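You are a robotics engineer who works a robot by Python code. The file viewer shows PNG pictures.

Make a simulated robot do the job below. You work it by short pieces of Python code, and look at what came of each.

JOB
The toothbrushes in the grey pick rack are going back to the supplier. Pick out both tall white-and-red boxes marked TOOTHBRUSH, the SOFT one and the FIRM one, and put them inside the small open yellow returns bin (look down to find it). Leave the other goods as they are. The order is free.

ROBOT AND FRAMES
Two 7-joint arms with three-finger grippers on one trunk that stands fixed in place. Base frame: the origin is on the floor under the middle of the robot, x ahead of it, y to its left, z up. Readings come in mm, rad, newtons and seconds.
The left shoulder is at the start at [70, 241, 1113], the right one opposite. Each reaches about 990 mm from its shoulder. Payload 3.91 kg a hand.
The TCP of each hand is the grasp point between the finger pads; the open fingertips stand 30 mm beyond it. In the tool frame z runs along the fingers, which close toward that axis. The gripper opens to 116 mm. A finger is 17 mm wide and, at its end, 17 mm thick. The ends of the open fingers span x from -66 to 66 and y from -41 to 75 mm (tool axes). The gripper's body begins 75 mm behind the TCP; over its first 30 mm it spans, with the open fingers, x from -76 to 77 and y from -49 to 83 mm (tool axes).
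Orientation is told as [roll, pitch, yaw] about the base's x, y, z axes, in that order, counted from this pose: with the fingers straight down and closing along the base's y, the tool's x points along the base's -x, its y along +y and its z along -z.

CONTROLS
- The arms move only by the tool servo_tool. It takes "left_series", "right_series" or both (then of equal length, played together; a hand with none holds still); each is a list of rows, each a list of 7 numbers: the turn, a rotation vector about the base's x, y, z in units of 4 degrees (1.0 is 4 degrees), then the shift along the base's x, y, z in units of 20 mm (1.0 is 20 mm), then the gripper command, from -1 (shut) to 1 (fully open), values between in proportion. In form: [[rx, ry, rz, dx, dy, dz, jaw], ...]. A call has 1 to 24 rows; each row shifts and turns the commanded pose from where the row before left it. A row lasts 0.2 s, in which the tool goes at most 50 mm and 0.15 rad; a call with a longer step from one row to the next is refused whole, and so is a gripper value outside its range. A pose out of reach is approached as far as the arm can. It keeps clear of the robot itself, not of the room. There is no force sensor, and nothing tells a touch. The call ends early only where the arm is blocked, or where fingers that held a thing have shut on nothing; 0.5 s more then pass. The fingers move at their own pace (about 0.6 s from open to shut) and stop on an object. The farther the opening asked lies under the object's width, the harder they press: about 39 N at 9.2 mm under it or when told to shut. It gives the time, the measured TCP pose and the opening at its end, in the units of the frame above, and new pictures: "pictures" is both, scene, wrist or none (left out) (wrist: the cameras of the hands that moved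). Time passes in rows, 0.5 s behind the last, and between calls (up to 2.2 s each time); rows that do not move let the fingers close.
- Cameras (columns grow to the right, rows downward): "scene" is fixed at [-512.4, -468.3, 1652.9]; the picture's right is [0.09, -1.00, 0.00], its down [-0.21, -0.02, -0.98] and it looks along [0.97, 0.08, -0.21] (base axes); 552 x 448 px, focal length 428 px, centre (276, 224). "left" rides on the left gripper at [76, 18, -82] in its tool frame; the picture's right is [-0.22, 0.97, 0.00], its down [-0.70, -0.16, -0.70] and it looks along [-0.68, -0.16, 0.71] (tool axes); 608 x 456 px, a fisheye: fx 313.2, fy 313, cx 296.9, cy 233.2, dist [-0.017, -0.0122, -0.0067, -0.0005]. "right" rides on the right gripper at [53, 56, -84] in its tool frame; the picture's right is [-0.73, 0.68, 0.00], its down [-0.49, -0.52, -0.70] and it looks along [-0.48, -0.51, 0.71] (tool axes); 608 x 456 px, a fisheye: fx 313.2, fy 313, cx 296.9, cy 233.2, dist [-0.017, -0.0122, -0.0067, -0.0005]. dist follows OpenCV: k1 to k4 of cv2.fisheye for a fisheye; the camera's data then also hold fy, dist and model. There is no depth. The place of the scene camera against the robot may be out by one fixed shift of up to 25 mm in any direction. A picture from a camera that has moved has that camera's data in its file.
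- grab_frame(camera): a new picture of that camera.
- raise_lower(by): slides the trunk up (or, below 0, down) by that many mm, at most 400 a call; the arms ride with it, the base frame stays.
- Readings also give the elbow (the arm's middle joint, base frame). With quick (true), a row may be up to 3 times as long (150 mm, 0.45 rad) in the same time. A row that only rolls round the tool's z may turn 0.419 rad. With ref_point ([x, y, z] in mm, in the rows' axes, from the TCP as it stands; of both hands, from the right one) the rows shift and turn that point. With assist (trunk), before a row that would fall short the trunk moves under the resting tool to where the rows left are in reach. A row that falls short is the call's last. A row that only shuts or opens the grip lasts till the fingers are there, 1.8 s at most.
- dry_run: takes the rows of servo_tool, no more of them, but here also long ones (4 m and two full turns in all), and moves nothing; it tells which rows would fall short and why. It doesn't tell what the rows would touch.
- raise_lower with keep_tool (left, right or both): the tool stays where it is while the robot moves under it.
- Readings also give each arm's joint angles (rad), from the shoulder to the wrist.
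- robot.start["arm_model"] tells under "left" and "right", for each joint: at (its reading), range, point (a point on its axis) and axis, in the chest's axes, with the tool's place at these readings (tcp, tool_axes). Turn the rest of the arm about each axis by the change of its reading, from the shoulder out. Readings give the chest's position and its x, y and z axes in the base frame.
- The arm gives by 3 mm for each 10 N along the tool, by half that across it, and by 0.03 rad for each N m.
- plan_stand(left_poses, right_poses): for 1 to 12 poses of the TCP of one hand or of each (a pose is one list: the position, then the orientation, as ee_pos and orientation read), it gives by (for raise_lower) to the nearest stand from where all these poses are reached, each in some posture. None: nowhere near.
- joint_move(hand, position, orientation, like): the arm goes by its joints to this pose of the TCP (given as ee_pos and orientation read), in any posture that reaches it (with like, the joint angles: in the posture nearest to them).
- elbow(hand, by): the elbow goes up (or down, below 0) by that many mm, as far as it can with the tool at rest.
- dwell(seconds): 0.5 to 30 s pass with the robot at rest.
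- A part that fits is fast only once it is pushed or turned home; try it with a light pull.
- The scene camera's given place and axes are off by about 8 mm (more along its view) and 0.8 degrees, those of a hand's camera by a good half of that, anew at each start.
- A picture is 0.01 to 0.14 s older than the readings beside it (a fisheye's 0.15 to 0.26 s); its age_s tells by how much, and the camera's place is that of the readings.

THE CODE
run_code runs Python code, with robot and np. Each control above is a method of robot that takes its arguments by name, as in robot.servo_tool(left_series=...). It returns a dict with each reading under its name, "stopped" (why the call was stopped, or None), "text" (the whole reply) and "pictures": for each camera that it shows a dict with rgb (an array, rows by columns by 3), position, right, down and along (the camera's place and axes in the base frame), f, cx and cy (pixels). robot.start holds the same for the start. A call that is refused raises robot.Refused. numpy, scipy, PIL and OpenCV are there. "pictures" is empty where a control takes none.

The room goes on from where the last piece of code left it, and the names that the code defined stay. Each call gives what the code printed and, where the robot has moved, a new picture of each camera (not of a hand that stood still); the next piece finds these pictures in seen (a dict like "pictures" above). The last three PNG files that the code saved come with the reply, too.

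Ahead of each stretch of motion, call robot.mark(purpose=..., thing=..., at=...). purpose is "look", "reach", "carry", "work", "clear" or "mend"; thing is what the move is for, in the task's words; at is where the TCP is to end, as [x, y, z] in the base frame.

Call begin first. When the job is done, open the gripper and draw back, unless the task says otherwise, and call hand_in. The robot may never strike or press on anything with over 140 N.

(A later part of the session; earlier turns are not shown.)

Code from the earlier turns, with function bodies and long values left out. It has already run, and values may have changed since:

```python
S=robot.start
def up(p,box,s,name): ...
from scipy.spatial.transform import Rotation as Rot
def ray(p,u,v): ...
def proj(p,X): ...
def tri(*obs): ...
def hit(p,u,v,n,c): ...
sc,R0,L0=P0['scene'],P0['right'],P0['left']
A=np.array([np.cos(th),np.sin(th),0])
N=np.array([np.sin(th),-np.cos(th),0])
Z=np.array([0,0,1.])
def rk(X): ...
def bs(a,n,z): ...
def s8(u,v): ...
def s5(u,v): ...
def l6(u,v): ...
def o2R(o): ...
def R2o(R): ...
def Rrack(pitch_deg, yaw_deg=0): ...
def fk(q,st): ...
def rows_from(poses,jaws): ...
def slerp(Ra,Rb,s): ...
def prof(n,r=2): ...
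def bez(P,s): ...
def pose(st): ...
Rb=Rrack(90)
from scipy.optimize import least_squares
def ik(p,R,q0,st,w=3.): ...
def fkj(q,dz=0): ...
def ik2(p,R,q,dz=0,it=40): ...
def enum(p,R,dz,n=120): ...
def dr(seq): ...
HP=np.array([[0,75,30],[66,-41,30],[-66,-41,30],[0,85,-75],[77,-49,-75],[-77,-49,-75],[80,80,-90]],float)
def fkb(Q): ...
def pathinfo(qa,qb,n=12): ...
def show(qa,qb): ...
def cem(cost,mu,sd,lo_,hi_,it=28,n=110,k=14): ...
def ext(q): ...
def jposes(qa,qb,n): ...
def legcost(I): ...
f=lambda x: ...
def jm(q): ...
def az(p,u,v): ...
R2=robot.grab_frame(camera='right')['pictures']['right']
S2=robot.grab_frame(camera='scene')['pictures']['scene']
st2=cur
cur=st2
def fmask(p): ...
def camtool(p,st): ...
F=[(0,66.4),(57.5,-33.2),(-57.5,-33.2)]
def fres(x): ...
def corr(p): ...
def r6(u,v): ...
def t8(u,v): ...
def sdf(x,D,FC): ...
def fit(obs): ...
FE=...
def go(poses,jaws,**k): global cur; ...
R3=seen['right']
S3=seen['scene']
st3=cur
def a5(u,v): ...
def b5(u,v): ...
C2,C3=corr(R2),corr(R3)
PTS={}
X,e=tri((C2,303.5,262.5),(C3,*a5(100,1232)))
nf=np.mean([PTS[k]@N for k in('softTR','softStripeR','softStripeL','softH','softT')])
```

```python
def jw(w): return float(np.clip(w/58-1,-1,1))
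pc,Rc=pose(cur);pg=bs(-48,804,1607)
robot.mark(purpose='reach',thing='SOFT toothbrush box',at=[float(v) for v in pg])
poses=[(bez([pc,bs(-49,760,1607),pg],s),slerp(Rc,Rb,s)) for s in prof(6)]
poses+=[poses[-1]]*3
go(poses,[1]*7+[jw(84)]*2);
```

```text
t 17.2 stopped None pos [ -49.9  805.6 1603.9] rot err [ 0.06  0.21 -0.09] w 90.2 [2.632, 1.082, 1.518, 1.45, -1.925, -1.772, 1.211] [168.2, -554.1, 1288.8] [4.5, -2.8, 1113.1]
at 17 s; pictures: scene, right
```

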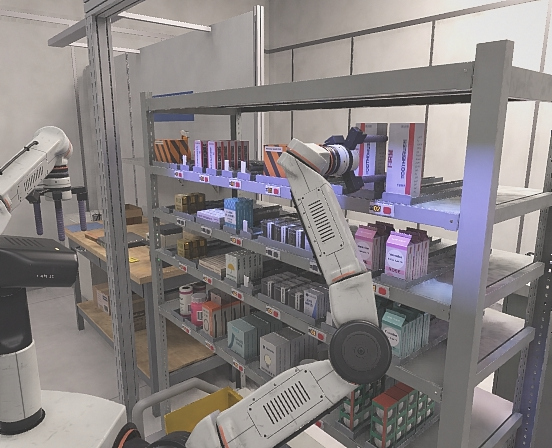

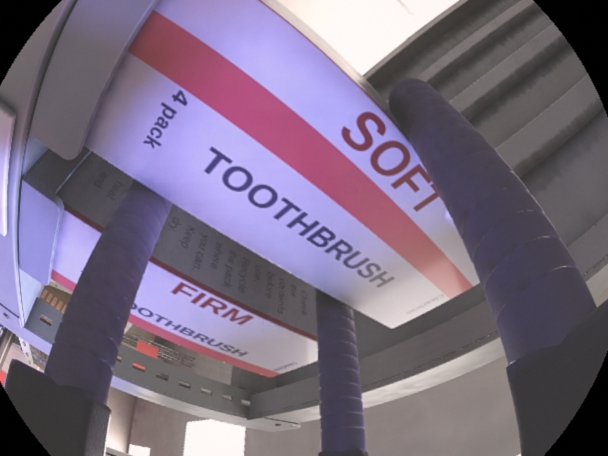

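```python
R4=seen['right'];st4=cur
# scene calibration
kp=[]
def tip(st,k): p,R=pose(st); return p+R@np.array([*F[k],21.5])
for k,uv in ((0,(88,880)),(1,(732,1085)),(2,(555,750))): kp.append((tip(S,k),(370+uv[0]/10-.5,270+uv[1]/10-.5)))
for k,uv in ((2,(900,252)),(1,(875,872))): kp.append((tip(st3,k),(290+uv[0]/12-.5,110+uv[1]/12-.5)))
for k,uv in ((2,(968,505)),(0,(665,757)),(1,(712,988))): kp.append((tip(st2,k),(235+uv[0]/10-.5,50+uv[1]/10-.5)))
for nm,a_,b_ in FE: kp.append((PTS[nm],t8(*b_)))
pl=np.array(S['left_ee_pos']);Rl=o2R(S['left_orientation'])
for k,uv in ((0,(99,579)),(1,(153,593)),(2,(208,569))): kp.append((pl+Rl@np.array([*F[k],21.5]),(uv[0]/2.5-.5,uv[1]/2.5-.5)))
def adj(p,x):
    q=dict(p);R=Rot.from_rotvec(x[3:6]).as_matrix();q.update(position=p['position']+x[:3],right=R@p['right'],down=R@p['down'],along=R@p['along']);return q
XX=np.array([k[0] for k in kp]);UU=np.array([k[1] for k in kp])
r=least_squares(lambda x:np.r_[(proj(adj(sc,x),XX)-UU).ravel()/.7,x[:3]/15,x[3:]/.012],np.zeros(6));print(r.x,np.std(r.fun[:-6])*.7);SX=r.x;scC=adj(sc,SX)
# left camera
manL={0:[(915,330),(925,303),(953,292),(985,310),(1060,420),(1150,580),(935,385),(1000,510),(1060,650)],1:[(412,165),(400,137),(372,127),(330,145),(220,225),(100,340),(395,210),(300,315),(200,455)],2:[(560,560),(532,572),(523,640),(510,760),(588,575),(591,650),(586,770)]}
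def lres(x):
    c=adj(L0,x);out=[]
    for k in manL:
        for u,v in manL[k]:
            o,d=ray(c,u/2.2-.5,v/2.2-.5);o=Rl.T@(o-pl);d=Rl.T@d;w=np.array([*F[k],0])-o
            zz=min(((w@d)*d[2]-w[2])/(1-d[2]**2),21.5);w[2]+=zz;out.append(np.linalg.norm(np.cross(w,d))-8.4)
    return np.r_[np.array(out)/.3,x[:3]/5,x[3:]/.007]
r=least_squares(lres,np.zeros(6));print(r.x,np.std(r.fun[:-6])*.3);LC=adj(L0,r.x);C0=corr(R0)
def c9(u,v): return (120+u/9-.5,360+v/9-.5)
def c8(u,v): return (488+u/8-.5,v/8-.5)
for nm,o in dict(backR=[(scC,254.5,406.5),(C0,*c8(523,778))],backL=[(scC,*c9(978,238)),(C0,*c8(785,885))],backRbot=[(scC,254,442.5),(C0,*c8(302,615))],frontL=[(scC,*c9(398,497)),(LC,*l6(665,292))],handleF=[(scC,*c9(175,420)),(LC,*l6(885,245))],handleB=[(scC,*c9(680,205)),(LC,*l6(682,715))]).items():
    X,e=tri(*o);print(nm,rk(X).round(1),e)
for z in (835,845,855):
    print(z,[rk(hit(LC,*l6(*uv),Z,z))[:2].round() for uv in [(355,195),(665,292),(228,670)]],[rk(hit(C0,*c8(*uv),Z,z))[:2].round() for uv in [(523,778),(785,885),(597,290)]])
```

```text
[-9.429  2.598 17.687 -0.007  0.007 -0.005] 0.355911798278198
[ 1.291  5.749  9.289  0.006 -0.01   0.003] 0.37612481557245275
backR [219.9 662.7 840.2] [3.1, 3.1]
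backL [365.7 664.  837. ] [2.4, 2.4]
backRbot [222.3 659.9 716.7] [0.1, 0.1]
frontL [374.3 433.6 833. ] [4.0, 4.0]
handleF [446.1 385.  843.2] [6.9, 6.9]
handleB [449.  586.2 843.2] [0.9, 0.9]
835 [array([232., 434.]), array([376., 429.]), array([235., 656.])] [array([221., 664.]), array([364., 664.]), array([220., 509.])]
845 [array([237., 431.]), array([379., 425.]), array([240., 649.])] [array([210., 661.]), array([351., 662.]), array([209., 509.])]
855 [array([242., 427.]), array([382., 422.]), array([245., 642.])] [array([200., 659.]), array([338., 659.]), array([199., 510.])]
at 17 s; pictures: none, as the robot has not moved
```

```python
pc,Rc=pose(cur)
robot.mark(purpose='carry',thing='SOFT toothbrush box',at=[float(v) for v in bs(284,553,760)])
offs=[(0,0,0),(0,0,8),(0,0,21),(0,0,33),(0,-3,38),(0,-18,38),(0,-45,38),(2,-75,38),(5,-95,36)]
go([(pc+bs(*o),Rc) for o in offs],[jw(84)]*8);
```

```text
t 19.3 stopped None pos [ -43.8  710.3 1641. ] rot err [-0.08  0.12 -0.  ] w 90.2 [2.714, 1.005, 1.581, 1.52, -1.752, -2.053, 1.342] [164.5, -538.6, 1320.6] [3.3, -1.2, 1113.0]
at 19 s; pictures: scene, right
```

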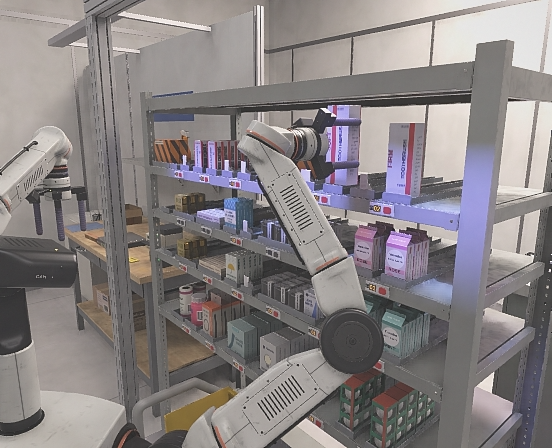

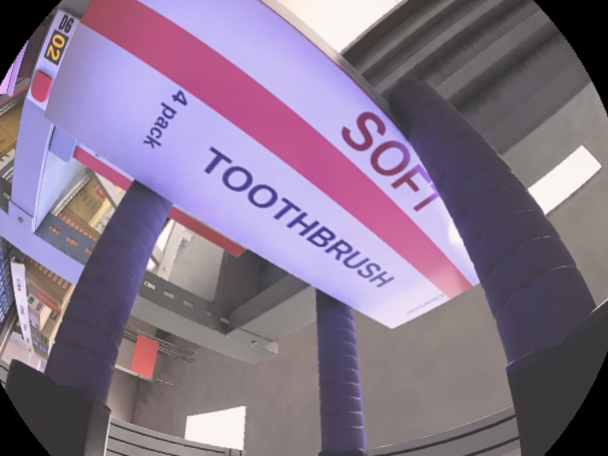

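```python
R5=seen['right'];st5=cur
Rd=Rrack(0)
def arc(P,n,Ra_,Rb_,r0=0.,r1=1.,ramp=3):
    ss=np.linspace(0,1,300);X=np.array([bez(P,s) for s in ss]);L=np.r_[0,np.cumsum(np.linalg.norm(np.diff(X,axis=0),axis=1))]
    out=[]
    for u in prof(n,ramp):
        w=np.clip((u-r0)/(r1-r0),0,1);w=.6*w+.4*(3*w*w-2*w**3)
        out.append((bez(P,np.interp(u*L[-1],L,ss)),slerp(Ra_,Rb_,w)))
    print('len',L[-1].round(),'max step',max(np.linalg.norm(a[0]-b[0]) for a,b in zip(out,out[1:])).round(1),max(np.linalg.norm(Rot.from_matrix(a[1]@b[1].T).as_rotvec()) for a,b in zip(out,out[1:])).round(3))
    return out
BX=np.array([[x,y,z] for x in(-82,98) for y in(-19,46) for z in(0,40)],float)
pc,Rc=pose(cur)
poses=arc([pc,bs(60,610,1520),bs(270,555,1200),bs(284,553,915)],21,Rc,Rd,.03,.93)
print('nmax',[int(((p+BX@R.T)@N).max()) for p,R in poses])
go(poses,[jw(84)]*21)
L6=robot.grab_frame(camera='left')['pictures']['left']
```

```text
len 831.0 max step 46.8 0.118
nmax [750, 745, 735, 724, 713, 704, 697, 691, 687, 683, 678, 674, 669, 663, 658, 652, 646, 641, 636, 635, 635, 635]
t 24.6 stopped None pos [286.4 554.9 915.8] rot err [-0.06  0.11 -0.21] w 89.9 [1.934, 0.792, 1.192, 1.805, -0.845, -1.677, 2.243] [339.3, -481.6, 1203.7] [4.9, -1.1, 1114.0]
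at 25 s; pictures: scene, right
```

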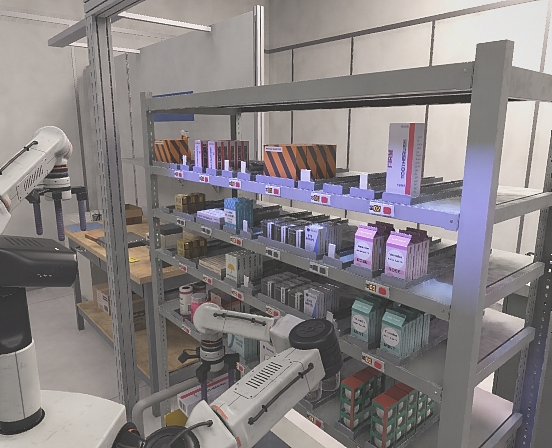

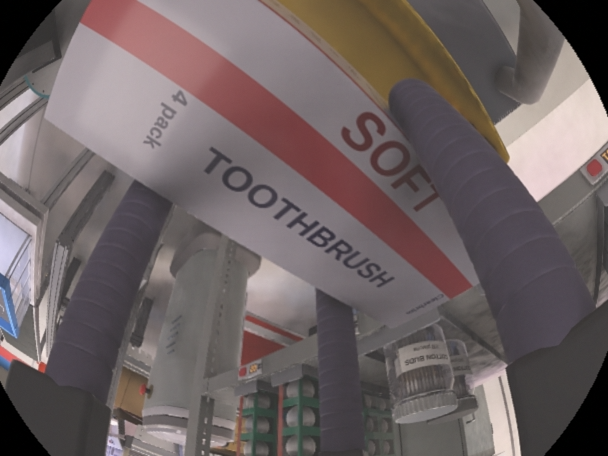

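```python
R6=seen['right'];S6=seen['scene'];st6=cur
up(R6,(240,0,560,220),4.5,'a.png');up(L6,(40,0,240,160),7,'b.png');up(S6,(120,330,280,448),8,'c.png')
```

```text
at 25 s; pictures: a.png, b.png, c.png
```

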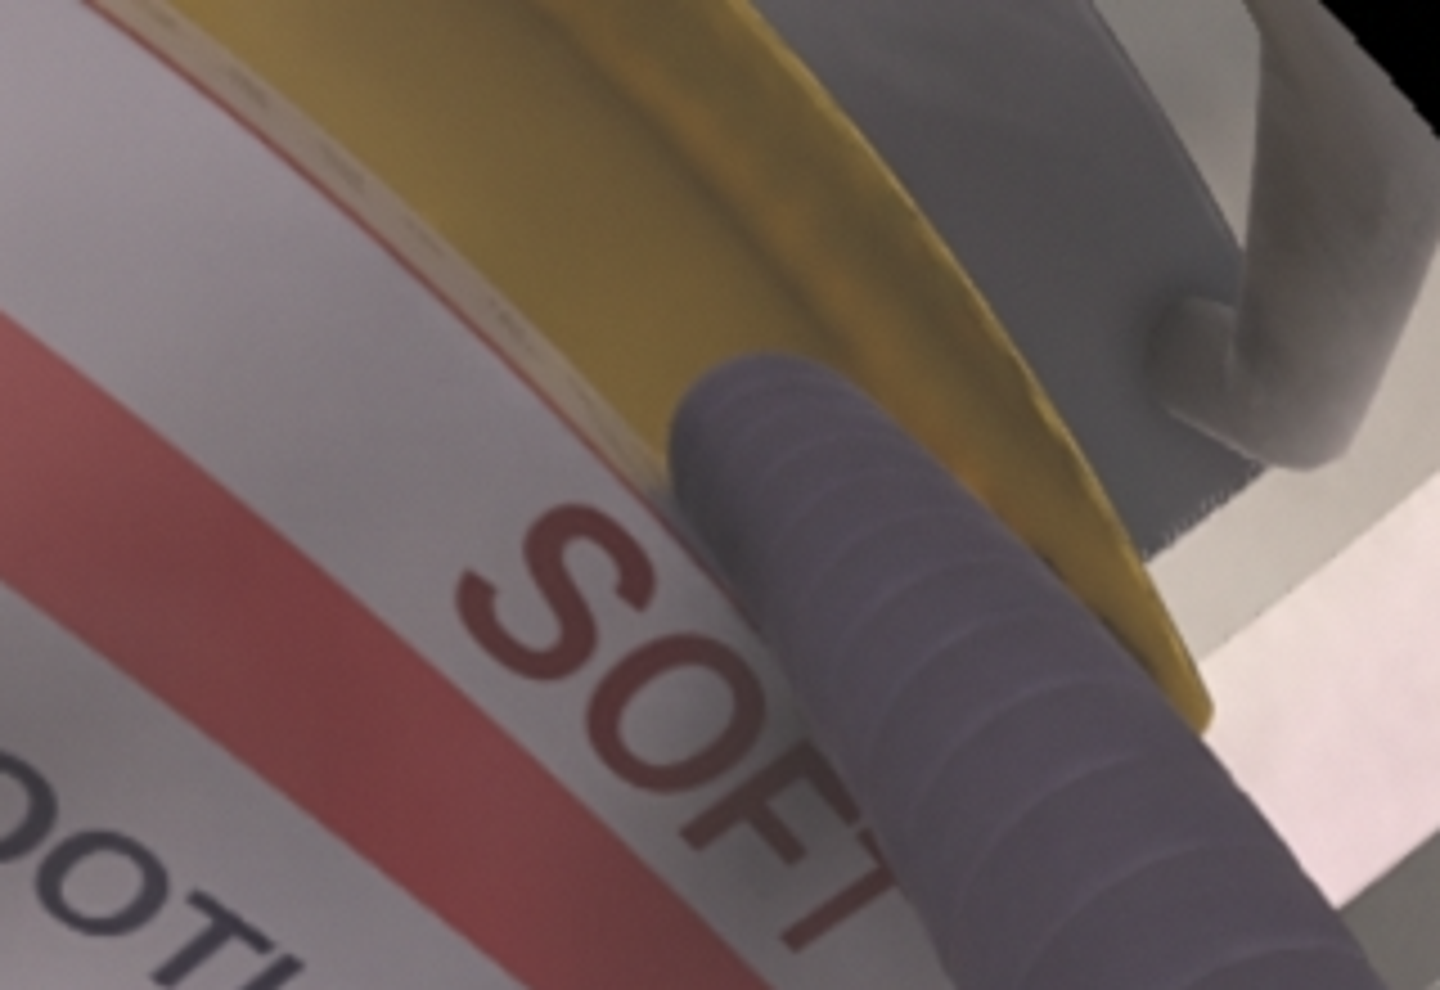

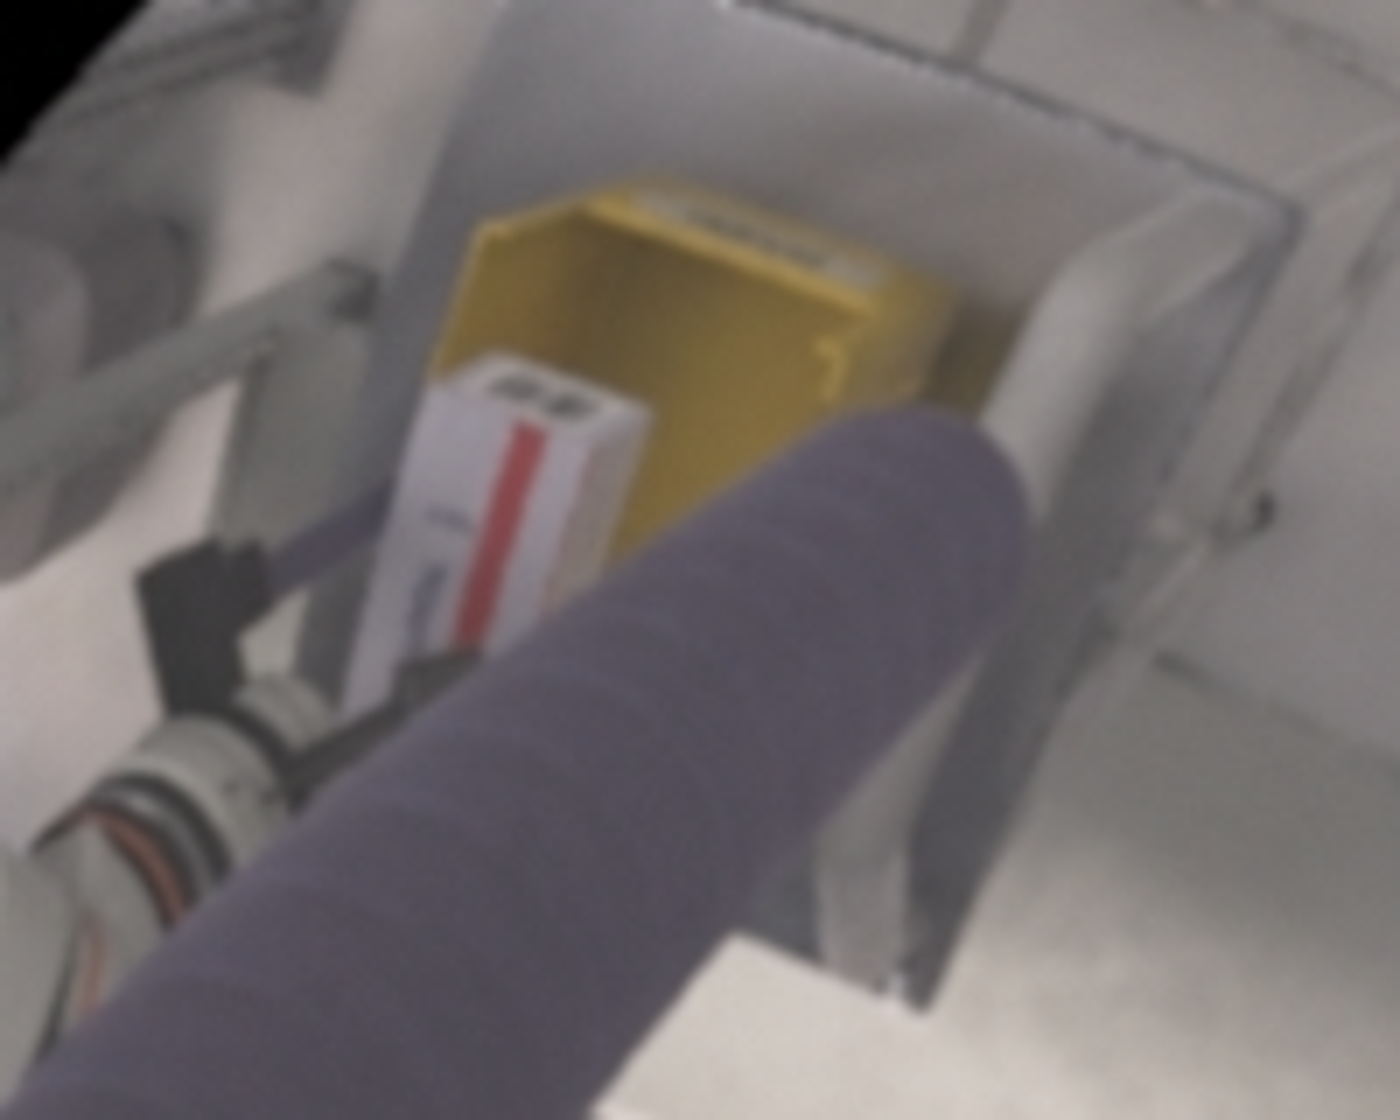

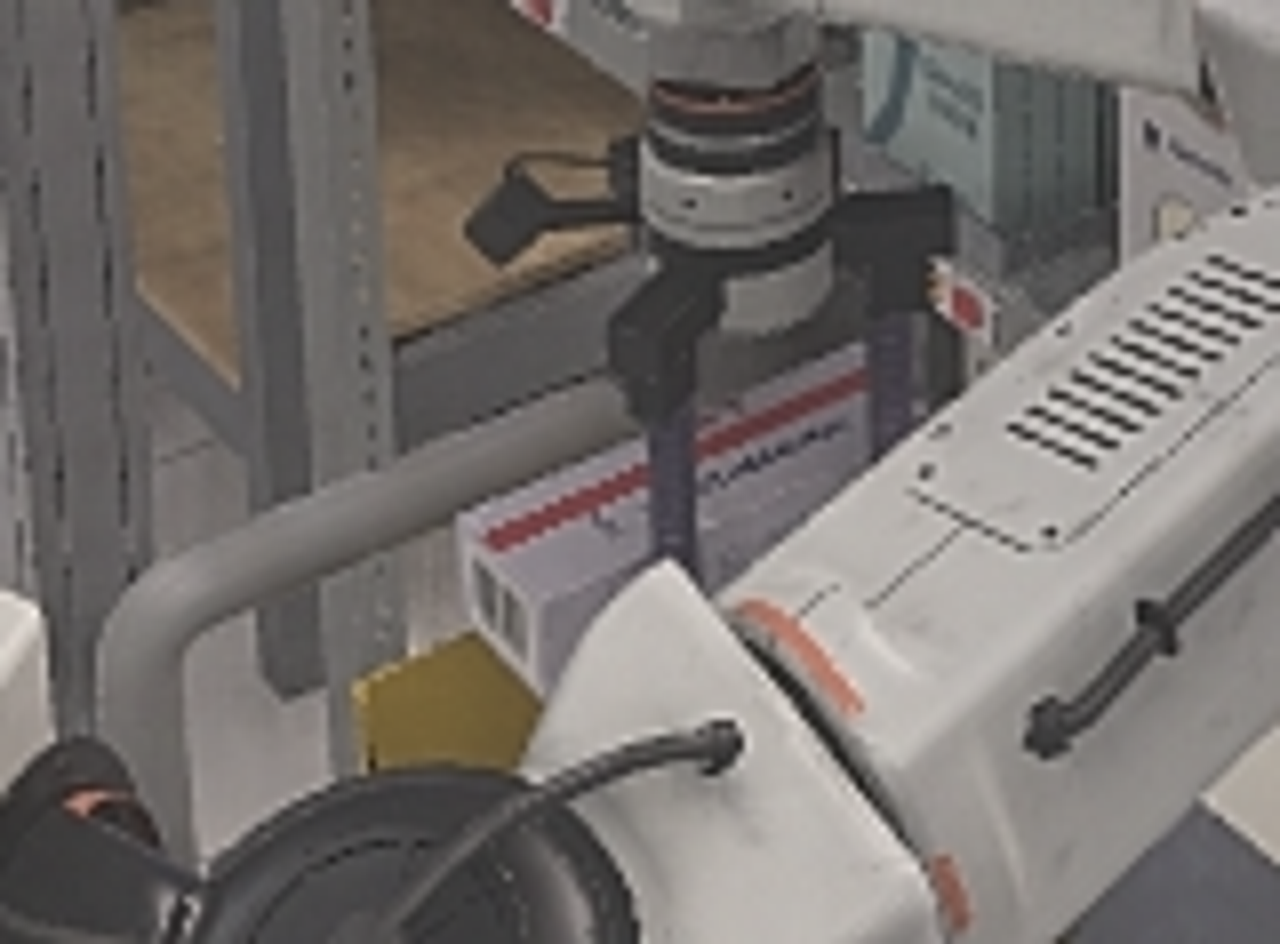

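```python
C6=corr(R6);p6,Rr6=pose(st6)
def a45(u,v): return (240+u/4.5-.5,v/4.5-.5)
def l7(u,v): return (40+u/7-.5,v/7-.5)
def c8b(u,v): return (120+u/8-.5,330+v/8-.5)
# box corners in tool frame
for zf in (-2,0,2):
    print(zf,[(Rr6.T@(hit(C6,*uv,Rr6[:,2],Rr6[:,2]@p6+zf)-p6)).round(1) for uv in [(45,116),(392,327.5),a45(85,0),a45(560,420)]])
def bt(x,y,z): return p6+Rr6@np.array([x,y,z])
kp2=kp+[(bt(98,46,0),c8b(455,517)),(bt(98,-19,0),c8b(530,598)),(bt(98,46,40),c8b(470,620))]*2
XX=np.array([k[0] for k in kp2]);UU=np.array([k[1] for k in kp2]);print((proj(scC,XX)-UU)[-3:])
r=least_squares(lambda x:np.r_[(proj(adj(sc,x),XX)-UU).ravel()/.7,x[:3]/15,x[3:]/.012],np.zeros(6));scC=adj(sc,r.x);print(r.x,(proj(scC,XX)-UU)[-3:])
XL=np.array([bt(98,-19,0),bt(98,-19,40),bt(98,46,40),bt(98,46,0)]);UL=np.array([l7(428,385),l7(492,350),l7(655,408),l7(592,445)])
x0=np.array([1.3,5.7,9.3,.006,-.01,.003]);print(proj(adj(L6,x0),XL)-UL)
r=least_squares(lambda x:np.r_[(proj(adj(L6,x),XL)-UL).ravel()/.5,(x-x0)[:3]/2,(x-x0)[3:]/.008],x0);LC6=adj(L6,r.x);print(r.x,proj(LC6,XL)-UL)
for nm,o in dict(backL=[(scC,*c9(978,238)),(C6,*a45(1215,722))],backL2=[(C0,*c8(785,885)),(C6,*a45(1215,722))],backR=[(scC,254.5,406.5),(C0,*c8(523,778))],backRbot=[(scC,254,442.5),(C0,*c8(302,615))],frontL=[(scC,*c9(398,497)),(LC6,*l7(840,342))],tabcorner=[(LC6,*l7(930,1012)),(C0,*c8(690,945))]).items():
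    X,e=tri(*o);print(nm,rk(X).round(1),e)
for z in (830,835,840):
    print(z,'C6',[rk(hit(C6,*a45(*uv),Z,z))[:2].round(1) for uv in [(750,0),(925,215),(1140,560),(1215,722)]],'L',[rk(hit(LC6,*l7(*uv),Z,z))[:2].round(1) for uv in [(480,226),(840,342),(432,365)]],'S',[rk(hit(scC,*uv,Z,z))[:2].round(1) for uv in [c9(978,238),c9(398,497),(254.5,406.5)]])
for z in (705,712,720):
    print(z,'floor edge',[rk(hit(C6,*a45(*uv),Z,z))[:2].round(1) for uv in [(520,0),(740,220),(840,335)]],'table back',[rk(hit(C6,*a45(*uv),Z,z))[:2].round(1) for uv in [(1150,557),(1262,468),(1095,0),(1243,255)]],'L',[rk(hit(LC6,*l7(*uv),Z,z))[:2].round(1) for uv in [(735,935),(930,1012),(1305,210),(660,172),(960,285)]])
```

```text
-2 [array([ 91. , -15.2,  -2. ]), array([-78.5, -15. ,  -2. ]), array([54.3, 45.7, -2. ]), array([21.5, 45.6, -2. ])]
0 [array([ 92.2, -17.1,  -0. ]), array([-82.1, -16.9,  -0. ]), array([54.5, 45.5, -0. ]), array([20.7, 45.4, -0. ])]
2 [array([ 93.4, -19. ,   2. ]), array([-85.6, -18.8,   2. ]), array([54.6, 45.3,  2. ]), array([20. , 45.2,  2. ])]
[[-1.405  0.21 ]
 [ 0.133  0.98 ]
 [-2.666 -0.516]]
[-9.132  2.178 22.19  -0.004  0.011 -0.005] [[-0.489 -0.131]
 [ 1.055  0.627]
 [-1.707 -0.918]]
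[[-1.025 -1.373]
 [-0.832 -1.042]
 [-0.871 -0.623]
 [-0.436 -0.965]]
[ 1.001  5.834  9.442  0.005 -0.008 -0.001] [[-0.262 -0.366]
 [-0.083 -0.048]
 [-0.082  0.349]
 [ 0.369  0.021]]
backL [373.9 666.1 833.4] [1.0, 1.0]
backL2 [373.3 666.8 830.8] [2.5, 2.5]
backR [225.7 664.1 834.3] [2.9, 2.9]
backRbot [228.7 661.3 709. ] [0.2, 0.2]
frontL [371.2 430.9 836. ] [2.0, 2.0]
tabcorner [476.2 732.5 708.3] [0.3, 0.3]
830 C6 [array([376.2, 542.9]), array([376.2, 576.1]), array([375.9, 636.3]), array([375. , 670.9])] L [array([224.1, 435.3]), array([369.9, 431. ]), array([223.6, 488.6])] S [array([377.2, 667.6]), array([379.5, 436.5]), array([234.8, 669.2])]
835 C6 [array([375. , 541.7]), array([375. , 573.9]), array([374.7, 632.2]), array([373.8, 665.7])] L [array([226.6, 433.5]), array([371.4, 429.2]), array([226.2, 486.4])] S [array([370.8, 663.4]), array([373.2, 433.7]), array([229.2, 665. ])]
840 C6 [array([373.8, 540.6]), array([373.8, 571.7]), array([373.5, 628.1]), array([372.7, 660.5])] L [array([229.2, 431.7]), array([372.9, 427.5]), array([228.8, 484.2])] S [array([364.4, 659.3]), array([366.8, 430.9]), array([223.7, 660.8])]
705 floor edge [array([369.5, 543.4]), array([371.2, 606.9]), array([372.2, 641.1])] table back [array([408. , 739.8]), array([450.3, 739.2]), array([475.8, 614.3]), array([474.4, 686.4])] L [array([380.3, 738.6]), array([475.8, 734.4]), array([472.9, 358.7]), array([231.1, 436.1]), array([368.3, 436.6])]
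712 floor edge [array([368.8, 542.4]), array([370.4, 604.4]), array([371.4, 637.8])] table back [array([406.3, 734.1]), array([447.5, 733.5]), array([472.4, 611.7]), array([471.1, 681.9])] L [array([382. , 733.8]), array([476.6, 729.6]), array([473.7, 357.2]), array([234.1, 433.9]), array([370.1, 434.5])]
720 floor edge [array([367.9, 541.4]), array([369.5, 601.6]), array([370.5, 634. ])] table back [array([404.4, 727.5]), array([444.4, 726.9]), array([468.6, 608.6]), array([467.2, 676.8])] L [array([383.9, 728.3]), array([477.5, 724.1]), array([474.7, 355.6]), array([237.5, 431.5]), array([372.1, 432. ])]
at 25 s; pictures: none, as the robot has not moved
```

```python
pc,Rc=pose(cur);pt=bs(286,550,756)
robot.mark(purpose='carry',thing='SOFT toothbrush box',at=[float(v) for v in pt])
ss=[0,.08,.24,.44,.63,.79,.9,.965,1]
go([(bez([pc,bs(286,550,836),pt],s),slerp(Rc,Rd,s)) for s in ss],[jw(84)]*8)
L7=robot.grab_frame(camera='left')['pictures']['left'];up(L7,(40,0,240,160),6,'b.png')
```

```text
t 26.7 stopped None pos [286.2 550.2 756.4] rot err [ 0.11 -0.17  0.31] w 89.9 [1.67, 0.747, 1.131, 1.754, -1.164, -1.41, 2.173] [364.5, -469.1, 1132.1] [4.4, -0.1, 1113.7]
at 27 s; pictures: scene, right, b.png
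```

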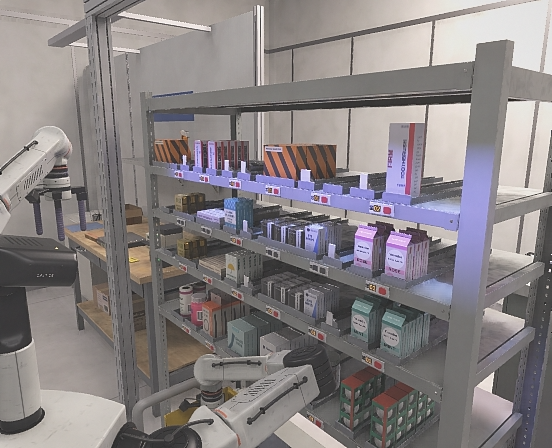

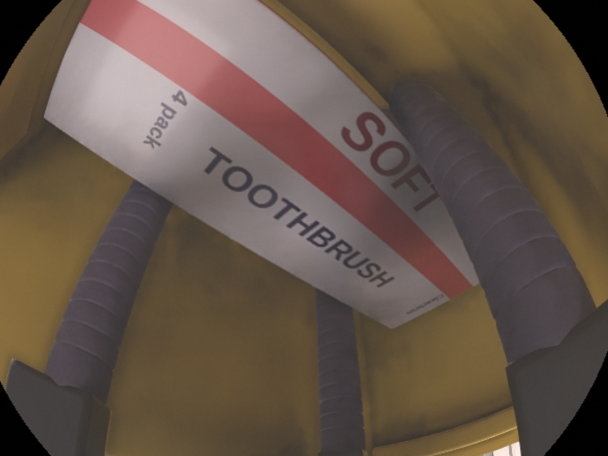

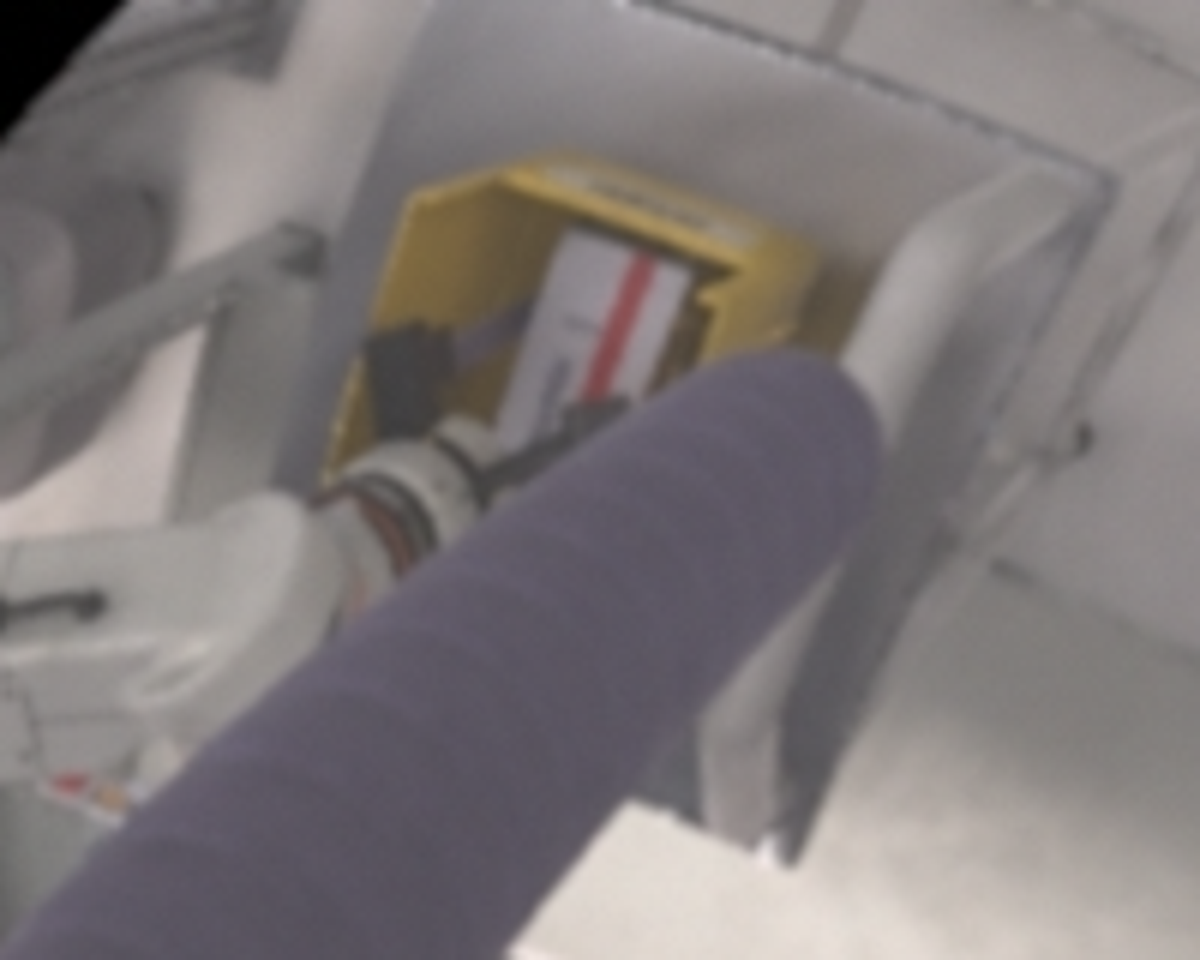

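```python
R7=seen['right']
pc,Rc=pose(cur)
robot.mark(purpose='clear',thing='SOFT toothbrush box',at=[float(v) for v in bs(286,550,900)])
dz=[0,-1,-1,8,32,70,112,144]
go([(pc+bs(0,0,d),Rc) for d in dz],[jw(101)]*7)
L8=robot.grab_frame(camera='left')['pictures']['left'];up(L8,(40,0,240,160),5,'b.png')
```

```text
t 28.5 stopped None pos [281.4 550.3 903. ] rot err [ 0.06  0.11 -0.  ] w 100.9 [1.909, 0.799, 1.19, 1.82, -0.874, -1.66, 2.238] [339.7, -488.9, 1194.0] [4.0, -0.2, 1113.5]
at 28 s; pictures: scene, right, b.png
```

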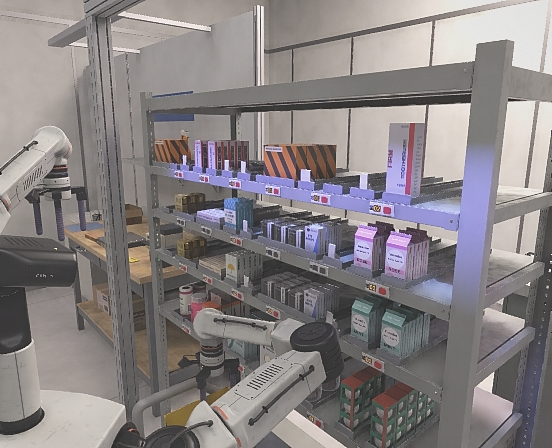

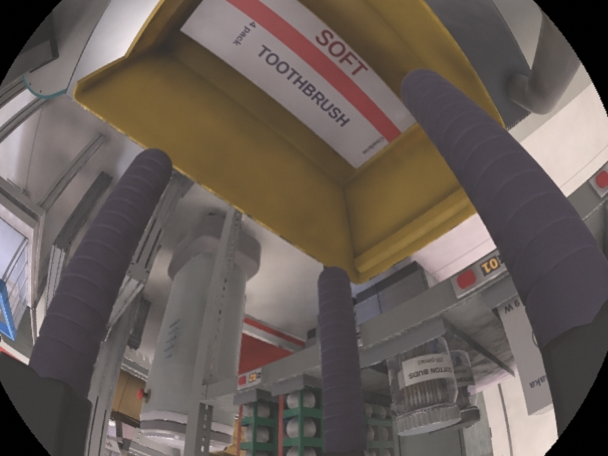

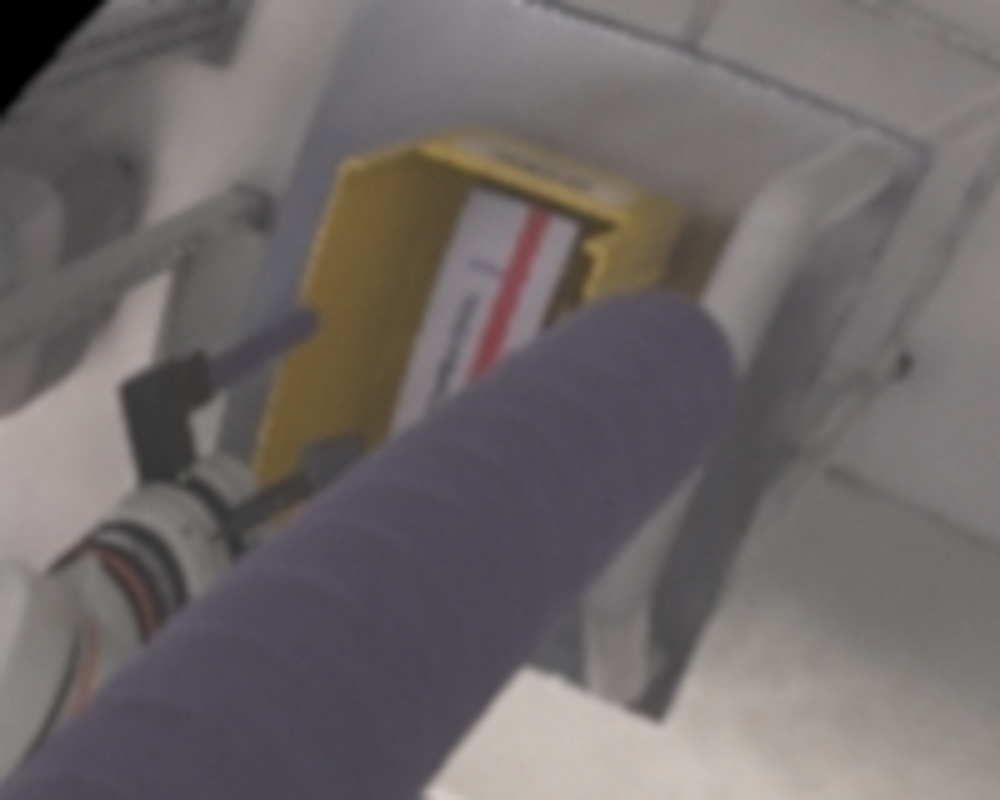

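```python
R8=seen['right'];C8=corr(R8)
for z in (745,750,755):
    q_=[rk(hit(C8,*uv,Z,z)) for uv in [(179.5,31),(355.5,169)]];print(z,q_,np.linalg.norm(q_[0]-q_[1]))
print('rim',[rk(hit(C8,*uv,Z,834)).round(1) for uv in [(74,95),(358,284)]])
pc,Rc=pose(cur)
robot.mark(purpose='reach',thing='FIRM toothbrush box',at=[float(v) for v in bs(-146,804,1606)])
poses=arc([pc,bs(250,555,1180),bs(-70,600,1560),bs(-148,730,1607)],23,Rc,Rb,.05,.95)
print('nmax',[int(((p+HP@R.T)@N).max()) for p,R in poses])
go(poses,[jw(101)]*3+[1]*20);
```

```text
745 [array([259.981, 452.838, 745.   ]), array([261.756, 637.773, 745.   ])] 184.94393594842253
750 [array([261.61 , 453.903, 750.   ]), array([263.346, 634.801, 750.   ])] 180.90583623219632
755 [array([263.239, 454.969, 755.   ]), array([264.936, 631.828, 755.   ])] 176.86773651597014
rim [array([226.6, 435.3, 834. ]), array([226.1, 666.4, 834. ])]
len 874.0 max step 44.2 0.106
nmax [627, 627, 628, 627, 624, 626, 630, 634, 639, 643, 647, 651, 655, 659, 663, 668, 673, 681, 690, 703, 720, 738, 753, 760]
t 34.0 stopped None pos [-145.6  726.7 1602.5] rot err [-0.    0.05  0.14] w 116.1 [2.677, 1.237, 1.716, 1.649, -1.773, -2.03, 1.18] [132.8, -581.6, 1251.4] [3.8, -2.7, 1113.7]
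at 34 s; pictures: scene, right
```

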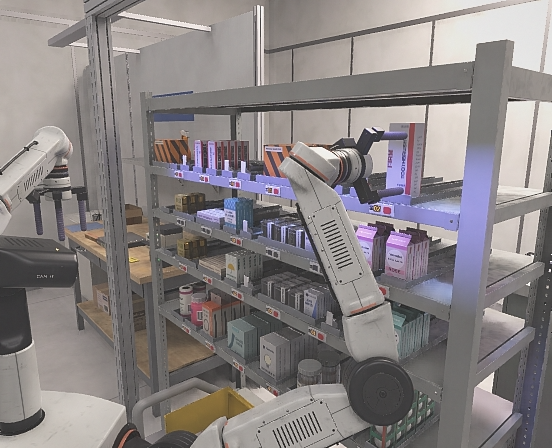

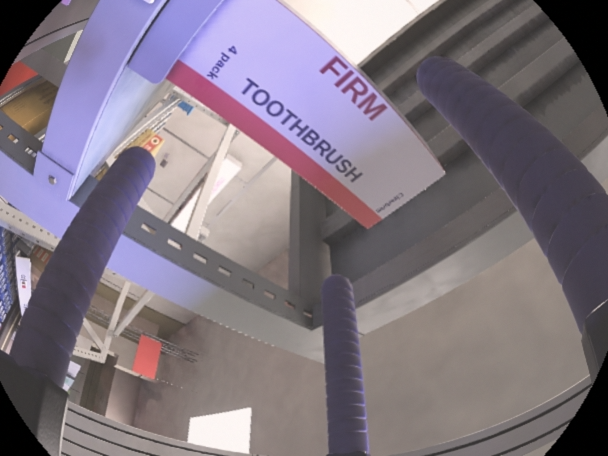

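```python
R9=seen['right'];C9=corr(R9)
E=[rk(hit(C9,*uv,N,806)) for uv in [(368.5,229),(445,172.5),(165.5,78),(354,62)]];print(np.array(E))
ac=np.mean([e[0] for e in E]);print(ac);assert abs(ac+132.6)<4
pc,Rc=pose(cur);pg=bs(ac-13.7,804,1606)
poses=[(bez([pc,bs(ac-15,765,1606),pg],s),slerp(Rc,Rb,s)) for s in prof(6)]
poses+=[poses[-1]]*3
go(poses,[1]*7+[jw(84)]*2);
```

```text
[[-164.236  806.    1685.97 ]
 [ -99.352  806.    1684.021]
 [-164.991  806.    1528.121]
 [ -97.47   806.    1594.601]]
-131.51232228934242
t 37.0 stopped None pos [-145.5  806.7 1607.3] rot err [-0.17 -0.22  0.08] w 90.3 [2.592, 1.206, 1.717, 1.457, -1.934, -1.772, 1.005] [153.6, -576.6, 1257.0] [3.8, -2.0, 1113.7]
at 37 s; pictures: scene, right
```

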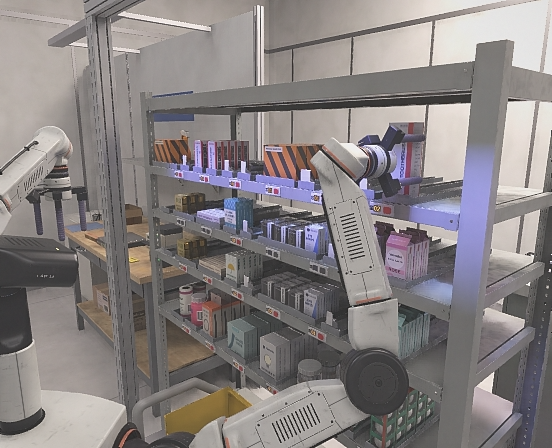

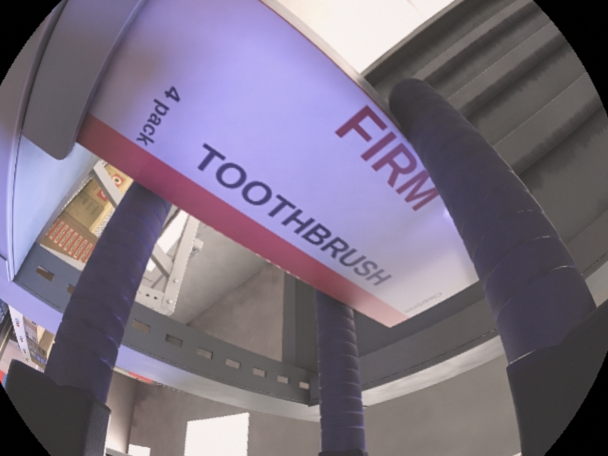

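```python
pc,Rc=pose(cur)
robot.mark(purpose='carry',thing='FIRM toothbrush box',at=[float(v) for v in bs(283,551,795)])
go([(pc+bs(*o),Rc) for o in offs],[jw(84)]*8)
assert cur['stopped'] is None and 88<cur['right_width']<93
pc,Rc=pose(cur)
poses=arc([pc,bs(-10,610,1520),bs(265,555,1200),bs(283,551,915)],22,Rc,Rd,.03,.93)
print('nmax',[int(((p+BX@R.T)@N).max()) for p,R in poses])
go(poses,[jw(84)]*22)
L9=robot.grab_frame(camera='left')['pictures']['left'];up(L9,(40,0,240,160),5,'b.png')
```

```text
t 39.7 stopped None pos [-137.4  710.6 1641.2] rot err [-0.2   0.09 -0.06] w 84.7 [2.69, 1.131, 1.756, 1.543, -1.77, -2.072, 1.159] [145.3, -564.6, 1280.7] [4.3, -2.1, 1112.6]
Traceback (most recent call last):
  File "code36", line 5, in <module>
    assert cur['stopped'] is None and 88<cur['right_width']<93
           ^^^^^^^^^^^^^^^^^^^^^^^^^^^^^^^^^^^^^^^^^^^^^^^^^^^
AssertionError
at 40 s; pictures: scene, right
```

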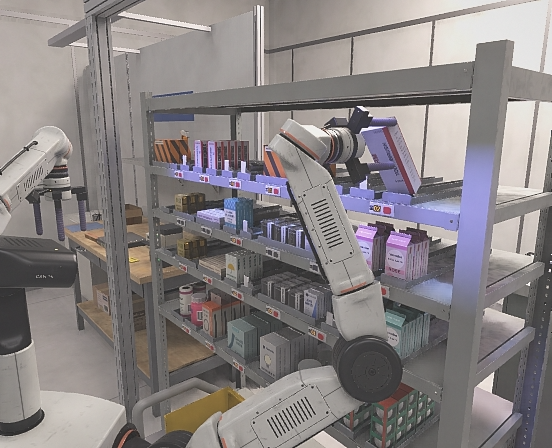

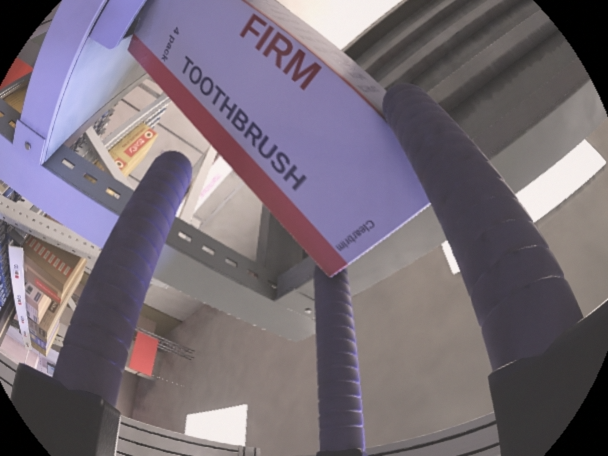

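```python
R10=seen['right'];S10=seen['scene'];st10=cur
g=robot.grab_frame(camera='right');R10b=g['pictures']['right'];print(g['text'])
up(R10b,(60,0,460,320),4,'a.png');up(S10,(320,95,450,225),10,'b.png');up(R10,(60,0,200,100),9,'c.png')
```

```text
taken
at 40 s; pictures: a.png, b.png, c.png
```

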